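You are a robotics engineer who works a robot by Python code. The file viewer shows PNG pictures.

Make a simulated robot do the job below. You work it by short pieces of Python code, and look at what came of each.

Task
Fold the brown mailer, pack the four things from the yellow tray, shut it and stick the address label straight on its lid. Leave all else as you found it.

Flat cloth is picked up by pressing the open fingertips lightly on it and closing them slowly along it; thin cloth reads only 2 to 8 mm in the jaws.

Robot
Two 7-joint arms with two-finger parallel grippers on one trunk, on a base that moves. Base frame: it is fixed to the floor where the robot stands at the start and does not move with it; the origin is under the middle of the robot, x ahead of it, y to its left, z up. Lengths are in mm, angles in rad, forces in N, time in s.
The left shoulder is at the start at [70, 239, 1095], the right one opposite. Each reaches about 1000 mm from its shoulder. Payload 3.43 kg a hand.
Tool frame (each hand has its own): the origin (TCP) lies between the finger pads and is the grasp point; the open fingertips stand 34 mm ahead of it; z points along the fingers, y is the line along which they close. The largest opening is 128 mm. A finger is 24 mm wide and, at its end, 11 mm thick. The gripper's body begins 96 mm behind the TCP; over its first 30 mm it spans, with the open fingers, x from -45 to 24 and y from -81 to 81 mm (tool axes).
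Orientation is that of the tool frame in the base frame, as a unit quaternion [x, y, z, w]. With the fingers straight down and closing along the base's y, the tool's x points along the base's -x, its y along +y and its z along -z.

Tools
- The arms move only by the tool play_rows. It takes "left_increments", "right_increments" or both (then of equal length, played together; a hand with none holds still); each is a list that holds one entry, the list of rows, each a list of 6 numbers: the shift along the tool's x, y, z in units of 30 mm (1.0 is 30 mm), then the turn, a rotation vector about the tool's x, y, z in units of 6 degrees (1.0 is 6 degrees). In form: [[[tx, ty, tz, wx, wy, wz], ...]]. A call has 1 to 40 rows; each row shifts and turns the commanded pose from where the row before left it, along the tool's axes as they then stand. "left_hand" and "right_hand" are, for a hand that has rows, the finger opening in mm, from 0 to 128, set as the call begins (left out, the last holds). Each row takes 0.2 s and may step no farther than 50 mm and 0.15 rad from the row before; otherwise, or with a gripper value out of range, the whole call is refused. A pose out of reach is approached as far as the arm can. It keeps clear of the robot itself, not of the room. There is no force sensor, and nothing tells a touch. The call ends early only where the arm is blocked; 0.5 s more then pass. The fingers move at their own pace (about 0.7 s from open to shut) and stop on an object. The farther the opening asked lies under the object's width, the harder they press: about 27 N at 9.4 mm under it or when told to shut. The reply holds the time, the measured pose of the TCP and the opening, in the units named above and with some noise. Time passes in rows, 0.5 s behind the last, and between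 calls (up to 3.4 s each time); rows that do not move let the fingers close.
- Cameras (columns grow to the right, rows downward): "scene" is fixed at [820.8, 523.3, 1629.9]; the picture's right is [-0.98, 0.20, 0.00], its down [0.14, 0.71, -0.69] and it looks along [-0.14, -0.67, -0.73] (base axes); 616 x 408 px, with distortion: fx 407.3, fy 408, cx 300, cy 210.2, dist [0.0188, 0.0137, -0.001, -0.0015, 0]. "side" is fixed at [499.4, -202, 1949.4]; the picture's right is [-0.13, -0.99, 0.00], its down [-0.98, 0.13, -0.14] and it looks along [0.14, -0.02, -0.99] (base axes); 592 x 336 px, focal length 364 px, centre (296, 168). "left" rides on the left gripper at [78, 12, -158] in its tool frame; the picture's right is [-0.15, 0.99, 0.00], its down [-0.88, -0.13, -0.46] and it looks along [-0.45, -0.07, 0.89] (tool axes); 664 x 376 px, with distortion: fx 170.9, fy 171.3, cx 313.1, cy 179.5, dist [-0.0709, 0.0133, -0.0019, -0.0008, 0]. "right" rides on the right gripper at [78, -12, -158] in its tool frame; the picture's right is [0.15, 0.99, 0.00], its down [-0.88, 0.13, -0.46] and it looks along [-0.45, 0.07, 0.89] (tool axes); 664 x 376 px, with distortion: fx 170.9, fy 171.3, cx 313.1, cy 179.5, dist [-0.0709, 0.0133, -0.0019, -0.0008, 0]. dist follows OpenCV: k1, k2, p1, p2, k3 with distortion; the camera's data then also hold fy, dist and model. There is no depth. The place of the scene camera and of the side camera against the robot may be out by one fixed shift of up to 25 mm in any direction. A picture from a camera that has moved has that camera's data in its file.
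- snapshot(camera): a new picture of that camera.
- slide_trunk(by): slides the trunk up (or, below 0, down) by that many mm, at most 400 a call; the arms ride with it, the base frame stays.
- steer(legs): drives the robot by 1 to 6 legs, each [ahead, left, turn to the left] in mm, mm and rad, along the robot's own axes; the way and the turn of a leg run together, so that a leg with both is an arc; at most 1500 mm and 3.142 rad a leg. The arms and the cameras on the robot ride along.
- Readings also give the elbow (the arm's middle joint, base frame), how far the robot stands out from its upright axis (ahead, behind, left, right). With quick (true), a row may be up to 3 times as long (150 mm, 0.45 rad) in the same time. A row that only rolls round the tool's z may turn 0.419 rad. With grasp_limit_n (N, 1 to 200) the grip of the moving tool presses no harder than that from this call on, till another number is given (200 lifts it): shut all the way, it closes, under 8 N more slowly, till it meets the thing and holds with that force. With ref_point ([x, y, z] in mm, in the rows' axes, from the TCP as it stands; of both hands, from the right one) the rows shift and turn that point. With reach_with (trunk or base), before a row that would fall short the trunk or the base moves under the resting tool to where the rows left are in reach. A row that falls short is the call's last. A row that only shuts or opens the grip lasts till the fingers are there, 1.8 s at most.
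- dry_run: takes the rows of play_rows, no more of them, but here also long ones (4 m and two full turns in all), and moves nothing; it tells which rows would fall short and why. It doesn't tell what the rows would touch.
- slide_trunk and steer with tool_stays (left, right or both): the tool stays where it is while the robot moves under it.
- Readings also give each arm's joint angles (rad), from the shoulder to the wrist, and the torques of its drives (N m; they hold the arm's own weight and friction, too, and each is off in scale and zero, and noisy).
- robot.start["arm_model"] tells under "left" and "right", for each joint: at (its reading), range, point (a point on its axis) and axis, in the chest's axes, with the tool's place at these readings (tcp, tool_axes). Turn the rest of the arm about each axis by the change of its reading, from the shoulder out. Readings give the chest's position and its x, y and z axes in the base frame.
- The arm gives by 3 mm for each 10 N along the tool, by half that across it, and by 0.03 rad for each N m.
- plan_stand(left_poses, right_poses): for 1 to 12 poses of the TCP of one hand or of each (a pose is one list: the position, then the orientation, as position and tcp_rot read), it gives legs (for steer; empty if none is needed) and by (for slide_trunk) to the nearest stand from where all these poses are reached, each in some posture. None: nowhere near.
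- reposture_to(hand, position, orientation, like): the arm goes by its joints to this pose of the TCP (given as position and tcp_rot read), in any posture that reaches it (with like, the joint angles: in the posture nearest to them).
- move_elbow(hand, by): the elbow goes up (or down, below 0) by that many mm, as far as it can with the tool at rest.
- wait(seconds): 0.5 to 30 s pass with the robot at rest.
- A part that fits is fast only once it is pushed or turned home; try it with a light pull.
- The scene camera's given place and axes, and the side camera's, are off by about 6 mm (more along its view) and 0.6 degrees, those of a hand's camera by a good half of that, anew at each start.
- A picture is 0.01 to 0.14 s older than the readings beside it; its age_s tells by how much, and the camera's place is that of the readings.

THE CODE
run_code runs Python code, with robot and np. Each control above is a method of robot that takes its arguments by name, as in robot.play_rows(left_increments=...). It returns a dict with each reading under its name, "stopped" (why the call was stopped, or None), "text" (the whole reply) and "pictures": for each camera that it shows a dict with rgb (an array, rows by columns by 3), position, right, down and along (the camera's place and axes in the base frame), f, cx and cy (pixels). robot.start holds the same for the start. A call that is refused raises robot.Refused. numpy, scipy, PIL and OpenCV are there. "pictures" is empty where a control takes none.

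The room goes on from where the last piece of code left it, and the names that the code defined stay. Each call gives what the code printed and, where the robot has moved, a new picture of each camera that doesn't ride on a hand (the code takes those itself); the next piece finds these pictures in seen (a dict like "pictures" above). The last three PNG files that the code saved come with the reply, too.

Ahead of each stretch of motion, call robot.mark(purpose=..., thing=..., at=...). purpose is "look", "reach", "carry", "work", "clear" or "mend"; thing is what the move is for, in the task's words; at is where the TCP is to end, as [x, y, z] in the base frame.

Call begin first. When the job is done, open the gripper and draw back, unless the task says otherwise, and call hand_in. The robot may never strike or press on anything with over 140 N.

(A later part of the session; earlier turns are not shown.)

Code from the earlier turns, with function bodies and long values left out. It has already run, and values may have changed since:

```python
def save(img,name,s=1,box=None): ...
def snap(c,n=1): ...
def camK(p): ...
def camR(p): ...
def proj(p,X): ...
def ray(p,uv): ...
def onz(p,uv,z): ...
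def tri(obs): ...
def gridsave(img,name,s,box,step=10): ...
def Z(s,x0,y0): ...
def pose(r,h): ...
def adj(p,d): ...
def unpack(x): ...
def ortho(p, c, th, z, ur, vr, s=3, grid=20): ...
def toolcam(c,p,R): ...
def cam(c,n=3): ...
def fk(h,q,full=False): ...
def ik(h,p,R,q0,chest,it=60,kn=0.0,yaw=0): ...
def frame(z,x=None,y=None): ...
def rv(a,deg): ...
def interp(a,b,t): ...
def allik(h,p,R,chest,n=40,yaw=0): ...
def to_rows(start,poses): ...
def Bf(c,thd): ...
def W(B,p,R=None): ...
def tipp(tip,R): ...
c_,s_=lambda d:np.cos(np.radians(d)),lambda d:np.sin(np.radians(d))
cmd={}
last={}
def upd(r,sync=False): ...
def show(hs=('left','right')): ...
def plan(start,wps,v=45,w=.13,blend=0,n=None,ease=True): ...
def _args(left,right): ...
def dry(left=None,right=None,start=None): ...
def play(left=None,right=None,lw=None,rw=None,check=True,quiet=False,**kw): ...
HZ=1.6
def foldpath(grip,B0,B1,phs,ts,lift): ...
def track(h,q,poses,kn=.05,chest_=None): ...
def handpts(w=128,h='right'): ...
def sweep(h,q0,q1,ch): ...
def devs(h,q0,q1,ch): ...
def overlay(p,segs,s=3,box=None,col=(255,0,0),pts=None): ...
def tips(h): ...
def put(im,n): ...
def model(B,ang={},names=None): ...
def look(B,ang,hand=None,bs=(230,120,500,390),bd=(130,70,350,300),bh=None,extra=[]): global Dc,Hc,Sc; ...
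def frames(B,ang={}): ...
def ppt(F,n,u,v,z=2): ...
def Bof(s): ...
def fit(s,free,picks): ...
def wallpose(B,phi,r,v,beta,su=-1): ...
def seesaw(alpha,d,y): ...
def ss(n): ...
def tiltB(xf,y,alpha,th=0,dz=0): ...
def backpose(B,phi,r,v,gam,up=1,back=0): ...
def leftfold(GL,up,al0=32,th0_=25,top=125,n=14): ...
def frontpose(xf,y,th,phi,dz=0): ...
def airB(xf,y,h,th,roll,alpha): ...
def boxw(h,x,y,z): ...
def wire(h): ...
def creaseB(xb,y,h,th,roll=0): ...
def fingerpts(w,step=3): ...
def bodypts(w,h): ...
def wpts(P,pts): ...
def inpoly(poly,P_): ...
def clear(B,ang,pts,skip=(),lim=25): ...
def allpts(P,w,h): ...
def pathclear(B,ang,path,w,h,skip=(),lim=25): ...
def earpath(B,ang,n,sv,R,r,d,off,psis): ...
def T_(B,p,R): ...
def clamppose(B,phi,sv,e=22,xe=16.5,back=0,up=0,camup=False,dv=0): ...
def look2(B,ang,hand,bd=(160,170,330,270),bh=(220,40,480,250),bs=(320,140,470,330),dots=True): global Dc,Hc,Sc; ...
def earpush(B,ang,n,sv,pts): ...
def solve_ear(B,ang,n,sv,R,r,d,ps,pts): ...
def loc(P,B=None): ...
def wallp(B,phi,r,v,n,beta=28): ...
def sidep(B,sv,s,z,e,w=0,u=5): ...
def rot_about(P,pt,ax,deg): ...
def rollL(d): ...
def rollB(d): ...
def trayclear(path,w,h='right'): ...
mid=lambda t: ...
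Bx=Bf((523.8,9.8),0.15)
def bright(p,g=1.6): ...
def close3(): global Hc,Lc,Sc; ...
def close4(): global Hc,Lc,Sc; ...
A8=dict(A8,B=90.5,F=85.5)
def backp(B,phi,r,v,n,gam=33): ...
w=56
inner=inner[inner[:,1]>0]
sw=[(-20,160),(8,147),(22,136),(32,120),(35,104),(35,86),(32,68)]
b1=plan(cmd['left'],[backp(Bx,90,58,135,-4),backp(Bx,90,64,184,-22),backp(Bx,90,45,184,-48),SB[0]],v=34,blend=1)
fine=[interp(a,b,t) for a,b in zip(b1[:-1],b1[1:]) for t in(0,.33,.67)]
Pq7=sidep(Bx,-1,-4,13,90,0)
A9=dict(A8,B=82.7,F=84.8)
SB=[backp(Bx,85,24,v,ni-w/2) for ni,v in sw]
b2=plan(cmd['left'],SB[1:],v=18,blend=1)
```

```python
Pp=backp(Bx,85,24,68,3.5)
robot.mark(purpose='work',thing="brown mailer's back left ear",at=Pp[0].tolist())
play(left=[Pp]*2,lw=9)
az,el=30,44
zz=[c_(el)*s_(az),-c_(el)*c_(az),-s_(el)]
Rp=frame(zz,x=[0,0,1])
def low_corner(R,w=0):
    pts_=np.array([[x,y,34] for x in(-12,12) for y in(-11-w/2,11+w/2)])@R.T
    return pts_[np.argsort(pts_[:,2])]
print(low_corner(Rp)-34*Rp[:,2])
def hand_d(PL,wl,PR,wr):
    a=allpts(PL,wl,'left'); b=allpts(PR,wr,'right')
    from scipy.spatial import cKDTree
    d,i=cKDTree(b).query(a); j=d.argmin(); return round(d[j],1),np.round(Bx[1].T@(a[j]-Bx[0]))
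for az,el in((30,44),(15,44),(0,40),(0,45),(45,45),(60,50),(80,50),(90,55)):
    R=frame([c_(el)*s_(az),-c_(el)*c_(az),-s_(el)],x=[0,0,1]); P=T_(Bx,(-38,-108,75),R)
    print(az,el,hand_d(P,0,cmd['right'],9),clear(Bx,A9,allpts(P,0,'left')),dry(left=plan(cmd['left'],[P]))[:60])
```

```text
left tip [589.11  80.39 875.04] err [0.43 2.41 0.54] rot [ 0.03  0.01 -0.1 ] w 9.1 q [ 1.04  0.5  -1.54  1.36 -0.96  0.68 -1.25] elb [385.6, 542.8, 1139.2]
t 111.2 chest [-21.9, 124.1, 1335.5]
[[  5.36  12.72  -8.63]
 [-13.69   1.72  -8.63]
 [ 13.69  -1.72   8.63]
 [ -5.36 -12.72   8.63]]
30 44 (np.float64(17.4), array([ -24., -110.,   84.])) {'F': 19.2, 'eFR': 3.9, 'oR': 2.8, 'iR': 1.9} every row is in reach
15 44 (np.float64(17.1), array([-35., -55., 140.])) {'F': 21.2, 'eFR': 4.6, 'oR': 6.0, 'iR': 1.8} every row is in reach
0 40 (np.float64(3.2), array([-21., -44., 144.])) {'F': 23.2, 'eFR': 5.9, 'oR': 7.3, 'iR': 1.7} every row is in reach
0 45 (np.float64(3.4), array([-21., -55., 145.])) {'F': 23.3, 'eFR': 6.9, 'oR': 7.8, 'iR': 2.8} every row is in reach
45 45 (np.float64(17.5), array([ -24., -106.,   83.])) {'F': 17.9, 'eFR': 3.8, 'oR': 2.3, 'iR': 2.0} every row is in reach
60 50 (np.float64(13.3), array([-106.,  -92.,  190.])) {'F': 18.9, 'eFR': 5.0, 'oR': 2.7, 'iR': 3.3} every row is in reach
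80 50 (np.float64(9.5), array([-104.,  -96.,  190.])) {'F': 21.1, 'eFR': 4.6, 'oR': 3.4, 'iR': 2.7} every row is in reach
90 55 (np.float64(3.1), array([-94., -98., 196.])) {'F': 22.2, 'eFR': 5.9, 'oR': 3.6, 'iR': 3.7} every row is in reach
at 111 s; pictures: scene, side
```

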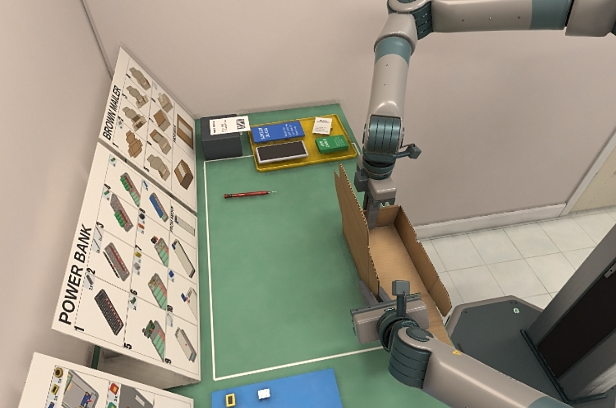

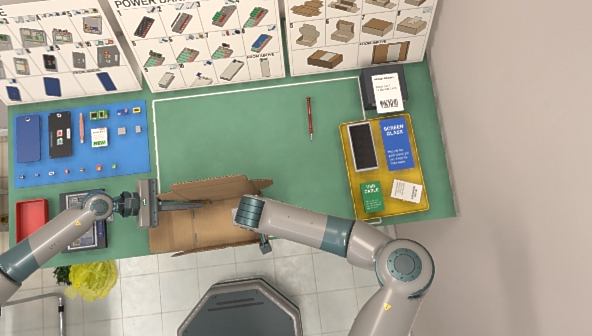

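```python
az,el=35,44
Rp=frame([c_(el)*s_(az),-c_(el)*c_(az),-s_(el)],x=[0,0,1])
def pressp(u,v,z,F=0,R=None):
    R=Rp if R is None else R
    h=R[:,2].copy(); h[2]=0; h/=np.linalg.norm(h)
    return T_(Bx,np.array([u,v,z])+12*R[:,0]+F*(.075*h+[0,0,-.222]),R)
A10=dict(A9,eBL=92)
R0_=cmd['left'][1]; mid=lambda t: interp((np.zeros(3),R0_),(np.zeros(3),Rp),t)[1]
c1=plan(cmd['left'],[backp(Bx,85,28,100,6),backp(Bx,85,38,128,6),T_(Bx,(25,135,72),mid(.1)),T_(Bx,(-15,100,98),mid(.35))],v=30,blend=1)
c2=plan(c1[-1],[T_(Bx,(-45,-60,100),mid(.9)),pressp(-45,-101.5,76)],v=42,blend=1.5)
for P in c1: print(loc(P),clear(Bx,A10,allpts(P,16,'left')))
for P in c2: print(loc(P),clear(Bx,A10,allpts(P,0,'left')),hand_d(P,0,cmd['right'],9)[0])
print(dry(left=c1+c2+[pressp(-45,-101.5,67,45)]))
```

```text
[64.5 77.4 27. ] {'base': 15.6, 'B': 1.5, 'eBL': 0.1, 'lid': 9.4, 'dL': 6.6, 'table': 15.4}
[63.4 96.4 30.1] {'base': 18.2, 'B': 0.5, 'eBL': 0.0, 'lid': 17.2, 'dL': 14.4, 'oL': 18.9, 'table': 18.4}
[ 61.7 123.   39.7] {'B': 11.2, 'eBL': 11.1, 'dL': 21.2}
[ 42.9 131.8  57.3] {'B': 23.4, 'eBL': 20.9, 'dL': 18.3}
[ 21.6 130.7  74. ] {}
[  3.1 115.8  86.2] {}
[ -9.  105.2  94.1] {}
[-15. 100.  98.] {}
[-17.1  88.5  98.1] {} 127.7
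[-21.4  65.1  98.4] {} 105.3
[-27.8  30.3  98.8] {} 74.1
[-34.3  -4.4  99.2] {} 49.6
[-40.8 -38.9  99.5] {} 31.8
[-43.1 -74.   95. ] {} 23.7
[-41.3 -97.   88.2] {'F': 22.9, 'eFR': 19.4, 'oR': 19.3, 'iR': 15.9} 20.7
[ -40.2 -108.3   84.6] {'F': 21.7, 'eFR': 13.4, 'oR': 11.4, 'iR': 11.4} 19.4
every row is in reach
at 111 s; pictures: scene, side
```

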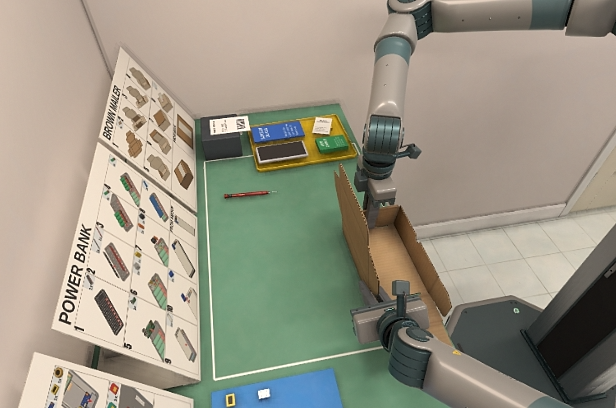

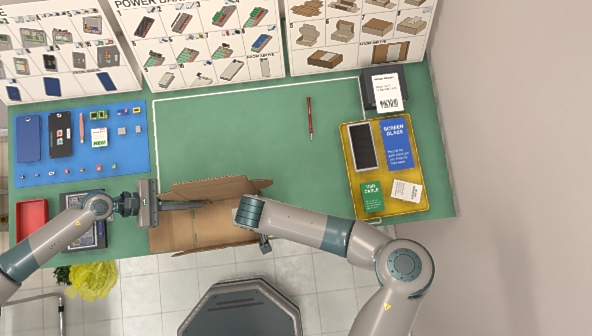

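```python
robot.mark(purpose='reach',thing="top of the brown mailer's right wall",at=c2[-1][0].tolist())
play(left=c1,lw=16,quiet=True)
play(left=c2,lw=0); show(['right'])
Sc=cam('scene',4); Hc=cam('right',4); Lc=cam('left',4); segs=list(model(Bx,A10).values())
put(overlay(Sc,segs,6,(320,150,470,365)),'a'); put(overlay(bright(Hc,1.3),[],6,(240,20,460,220)),'b'); put(overlay(bright(Lc,1.3),[],6,(220,60,440,240)),'c')
```

```text
left tip [484.12 -96.66 932.34] err [ 0.12  1.94 -1.05] rot [ 0.1  -0.36 -0.02] w 0.0 q [ 0.95  0.15 -1.53  1.94 -2.76  1.16  0.85] elb [397.1, 399.7, 1089.9]
t 117.2 chest [-21.9, 123.6, 1334.4]
right tip [529.83 -94.37 862.5 ] err [0.83 0.39 0.8 ] rot [-0.11  0.11  0.08] w 8.5 q [ 1.36  0.72 -1.84  1.84  1.3  -1.23  1.18] elb [376.8, -374.6, 1255.9]
t 117.2 chest [-21.9, 123.6, 1334.4]
at 117 s; pictures: scene, side, a.png, b.png, c.png
```

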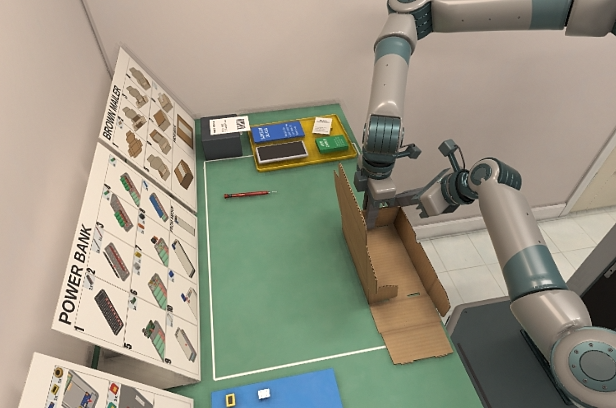

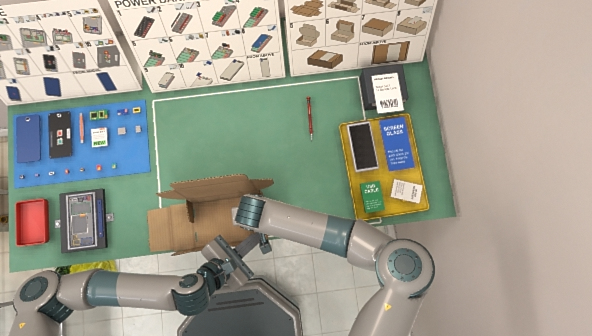

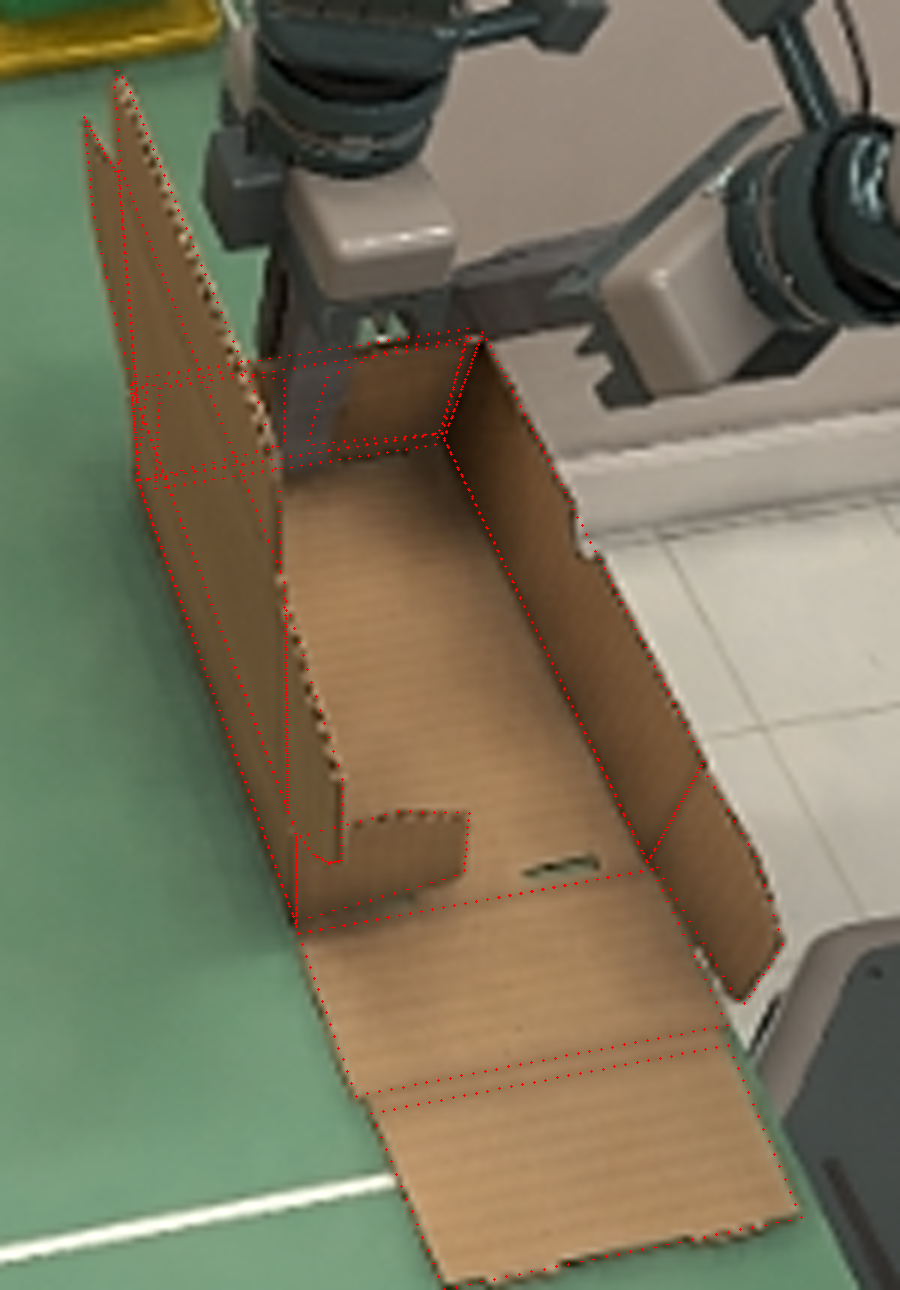

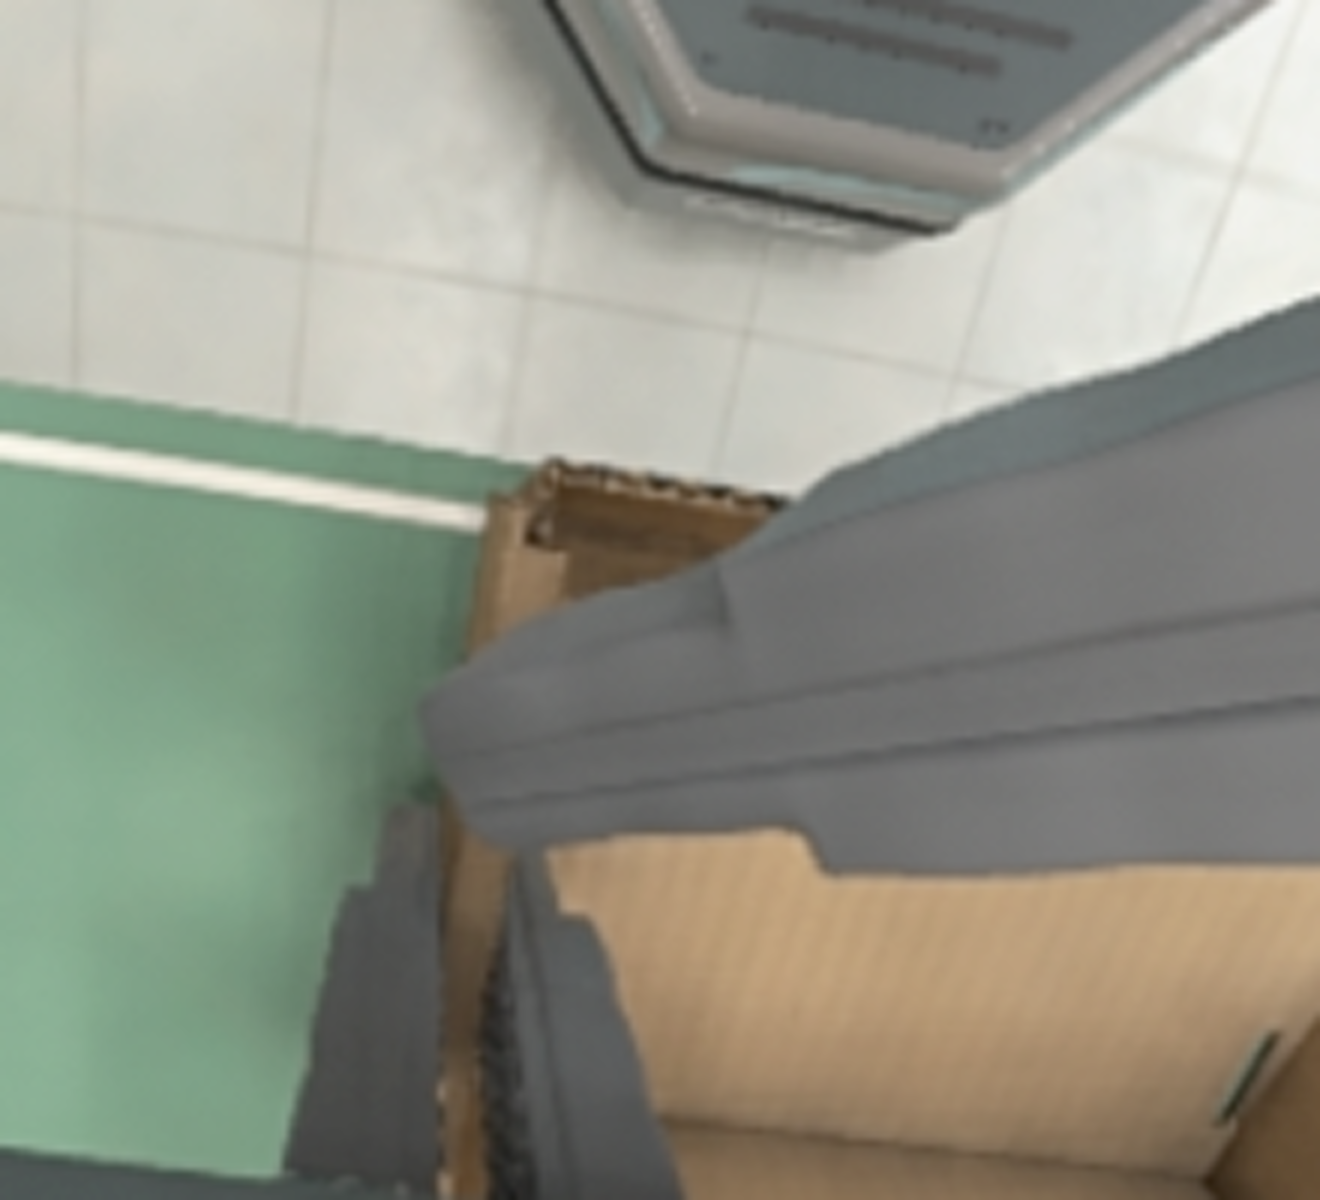

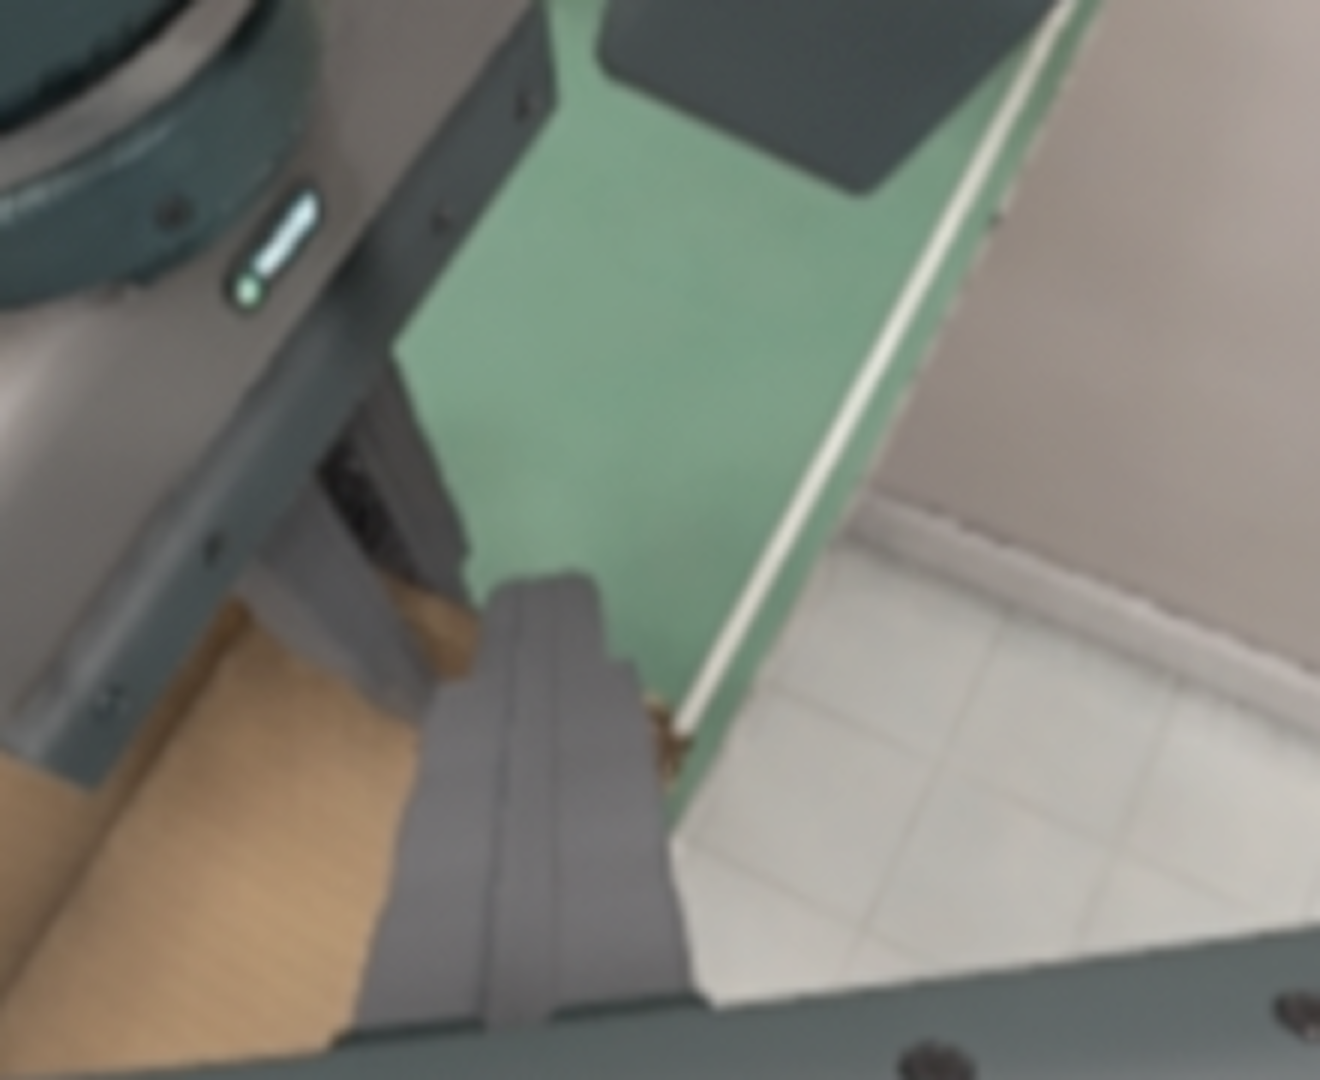

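```python
p1=pressp(-45,-103,67.5,25); p2=pressp(-45,-103,66,45)
robot.mark(purpose='work',thing="top of the brown mailer's right wall",at=p2[0].tolist())
play(left=plan(cmd['left'],[pressp(-45,-103,68),p1],n=4)); print(last['left_joint torques'])
Pq8=sidep(Bx,-1,-4,11,90,0)
play(left=plan(cmd['left'],[p2],n=3),right=[Pq8]*3,rw=0,grasp_limit_n=13); print(last['left_joint torques'])
Sc=cam('scene',6); Hc=cam('right',4); Dc=cam('side',4); segs=list(model(Bx,A10).values())
put(overlay(Sc,segs,6,(320,150,470,365)),'a'); put(overlay(bright(Hc,1.3),[],6,(240,20,460,220)),'b'); put(overlay(Dc,segs,9,(140,170,320,265)),'c')
```

```text
left tip [483.79 -98.11 926.06] err [-1.47  3.67  6.5 ] rot [-0.27 -0.75  0.01] w 0.0 q [ 0.94  0.15 -1.54  1.93 -2.77  1.14  0.85] elb [390.0, 397.1, 1081.6]
t 118.4 chest [-22.5, 125.1, 1335.2]
[13.21, -3.56, 1.79, 2.41, 1.23, 0.13, -0.2]
left tip [484.1  -99.09 925.13] err [-2.03  4.1  11.34] rot [-0.71 -0.81 -0.02] w 0.0 q [ 0.94  0.15 -1.55  1.92 -2.78  1.12  0.86] elb [391.5, 399.9, 1086.1]
right tip [529.63 -94.53 863.2 ] err [ 0.63 -0.11  3.5 ] rot [0.46 0.12 0.19] w 8.6 q [ 1.36  0.72 -1.83  1.82  1.3  -1.22  1.16] elb [376.1, -375.9, 1255.5]
t 119.2 chest [-25.3, 125.5, 1335.8]
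[9.91, -1.92, -2.12, -1.59, 1.76, 0.91, -0.14]
at 119 s; pictures: scene, side, a.png, b.png, c.png
```

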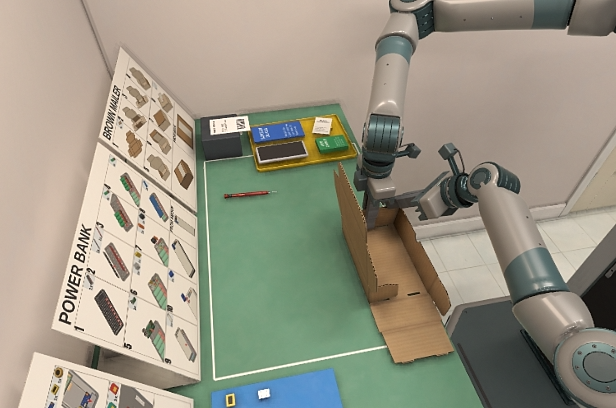

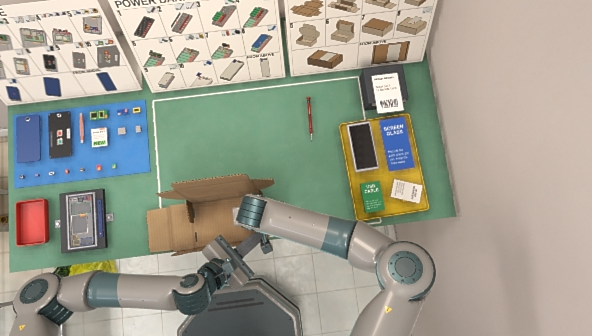

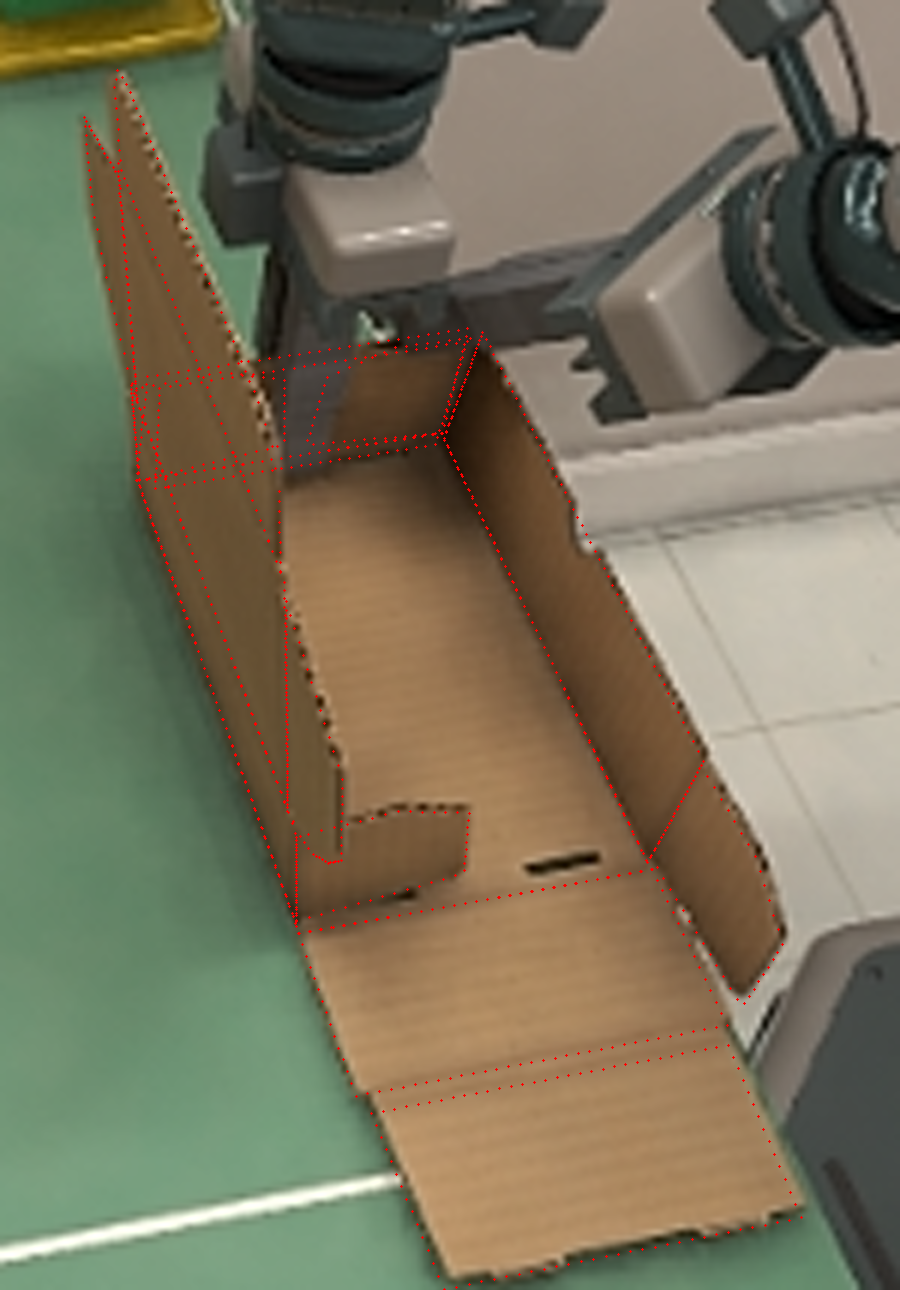

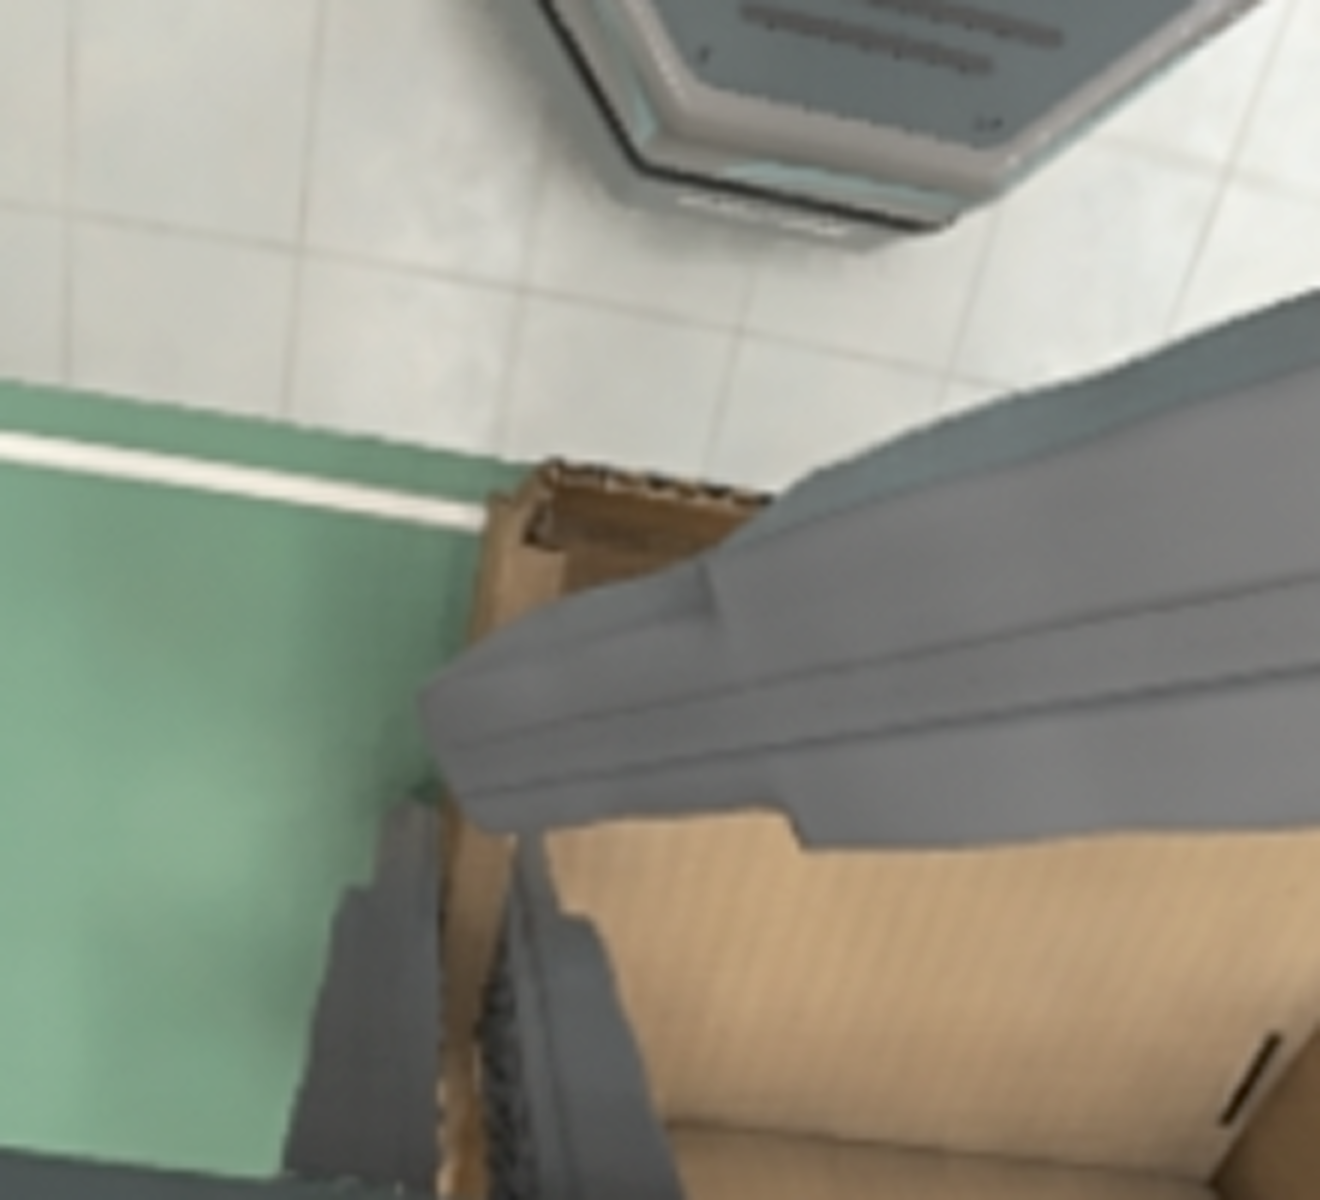

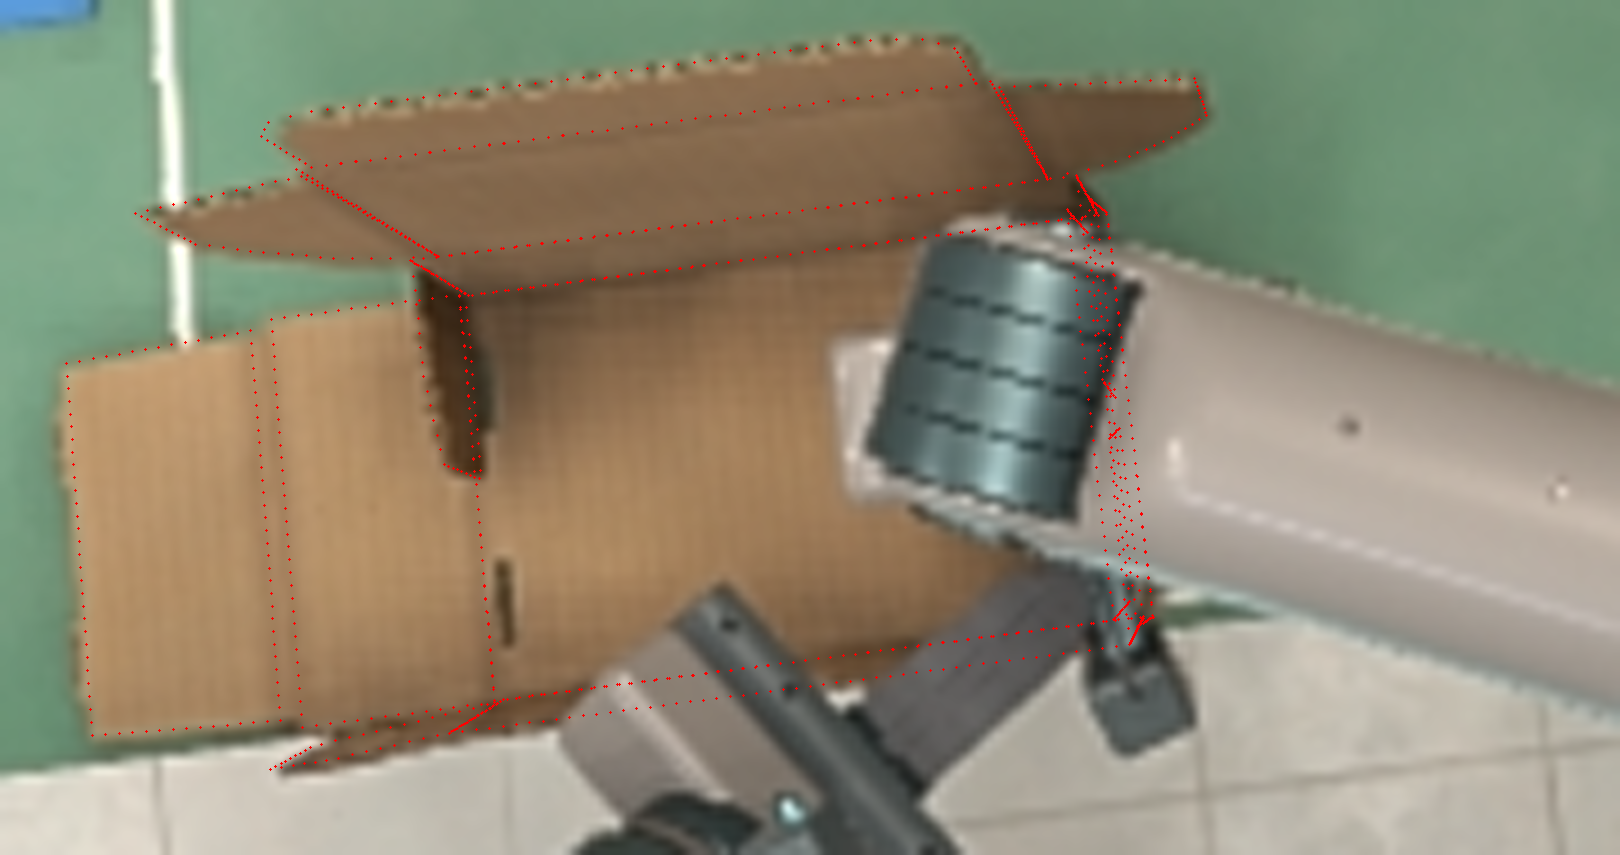

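```python
def frontp(B,phi,r,v,n,gam=38):
    Q=rv([0,1,0],phi); R=Q@frame([s_(gam),-c_(gam),0],x=[-1,0,0]); P=W(B,*tipp(np.array([-66.5,0,HZ])+Q@[-r,v,0],R)); return (P[0]-n*P[1][:,1],P[1])
w=56
swf=[(-26,156),(6,148),(22,137),(32,121),(35,105),(35,87),(32,69)]
SF=[frontp(Bx,86,24,v,ni-w/2) for ni,v in swf]
R0_=cmd['left'][1]; mid=lambda t: interp((np.zeros(3),R0_),(np.zeros(3),SF[0][1]),t)[1]
d0=[pressp(-45,-103,67,20),pressp(-46,-100,76),T_(Bx,(-50,-85,98),mid(.05)),T_(Bx,(-62,-50,104),mid(.2))]
d1=plan(d0[-1],[T_(Bx,(-118,125,92),mid(.95)),SF[0]],v=42,blend=1.5)
d2=plan(SF[0],SF[1:],v=18,blend=1)
inner=fingerpts(w,2); inner=inner[inner[:,1]<0]
for P in d0: print(loc(P),clear(Bx,A10,allpts(P,0,'left')),hand_d(P,0,cmd['right'],9)[0])
for P in d1: print(loc(P),clear(Bx,A10,allpts(P,w,'left')),hand_d(P,w,cmd['right'],9)[0])
for P in d2: print(loc(P),earpush(Bx,A10,'F',1,wpts(P,inner)),clear(Bx,A10,allpts(P,w,'left'),skip=('eFL',)))
print(dry(left=d0+d1+d2))
```

```text
[ -39.4 -111.1   71.2] {'F': 15.5, 'eFR': 1.3, 'oR': 0.3, 'iR': 0.4} 18.7
[ -41.2 -106.8   84.6] {'F': 20.8, 'eFR': 13.6, 'oR': 11.6, 'iR': 11.5} 20.5
[-50. -85.  98.] {} 29.4
[-62. -50. 104.] {} 40.5
[-65.6 -38.7 103.2] {} 33.5
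[-72.9 -15.8 101.7] {} 49.6
[-83.8  18.6  99.3] {} 78.6
[-94.9  53.2  96.9] {'F': 24.7} 110.0
[-106.1   87.9   94.6] {'F': 22.6} 142.5
[-116.2  121.3   85.2] {'eFL': 18.1} 175.8
[-120.1  141.2   55.3] {'eFL': 4.7} 203.2
[-121.4  151.1   32.8] {'eFL': 6.4} 220.9
[-122.   156.    21.8] {'eFL': 7.7, 'oL': 20.5} 230.0
[-116.4  154.6   22.2] (-7, 62, 41) {'oL': 17.0, 'iL': 24.8}
[-105.   151.7   23. ] (6, 39, 33) {'oL': 14.7, 'iL': 23.5, 'table': 15.9}
[-88.4 146.2  24.1] (32, 39, 33) {'oL': 15.0, 'table': 16.6}
[-74.4 135.8  25.1] (58, 41, 33) {'oL': 16.0, 'table': 17.6}
[-65.1 121.1  25.8] (81, 44, 33) {'oL': 16.7, 'table': 18.3}
[-61.5 103.9  26. ] (107, 36, 33) {'base': 17.2, 'F': 20.5, 'oL': 16.9, 'table': 18.5}
[-61.6  86.4  26. ] (129, 44, 33) {'base': 16.9, 'F': 20.3, 'oL': 22.4, 'table': 18.5}
[-63.2  74.7  25.9] (140, 51, 33) {'base': 16.8, 'F': 21.7, 'table': 18.4}
[-64.2  69.   25.8] (145, 55, 33) {'base': 16.7, 'F': 22.7, 'table': 18.3}
every row is in reach
at 119 s; pictures: scene, side
```

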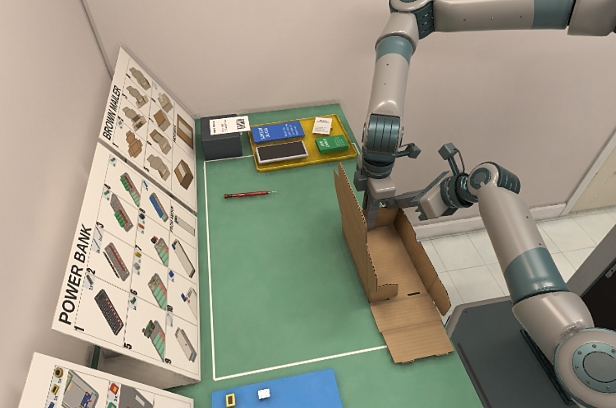

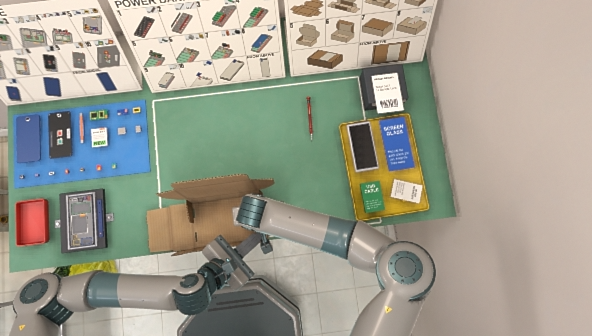

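```python
swf[0]=(-29,156); SF=[frontp(Bx,86,24,v,ni-w/2) for ni,v in swf]
d1=plan(d0[-1],[T_(Bx,(-128,125,92),mid(.95)),SF[0]],v=42,blend=1.5)
d2=plan(SF[0],SF[1:],v=18,blend=1)
robot.mark(purpose='reach',thing="brown mailer's front left ear",at=SF[0][0].tolist())
play(left=d0,right=[Pq7]*len(d0),rw=0,grasp_limit_n=200,quiet=True)
play(left=d1,lw=w); show(['right'])
look(Bx,A10,'left',bh=(160,20,500,260))
```

```text
left tip [398.03 166.7  870.51] err [-0.33  1.14  0.35] rot [0.24 0.01 0.  ] w 56.2 q [ 1.28  0.81 -2.15  2.08 -2.23  0.13 -0.07] elb [339.5, 655.1, 1225.9]
t 123.6 chest [-21.4, 125.7, 1334.3]
right tip [528.9 -94.1 863.7] err [-0.17  0.59  2.  ] rot [-0.   -0.    0.19] w 8.1 q [ 1.36  0.72 -1.84  1.83  1.3  -1.23  1.18] elb [375.7, -372.1, 1255.7]
t 123.6 chest [-21.4, 125.7, 1334.3]
at 124 s; pictures: scene, side, a.png, b.png, c.png
```

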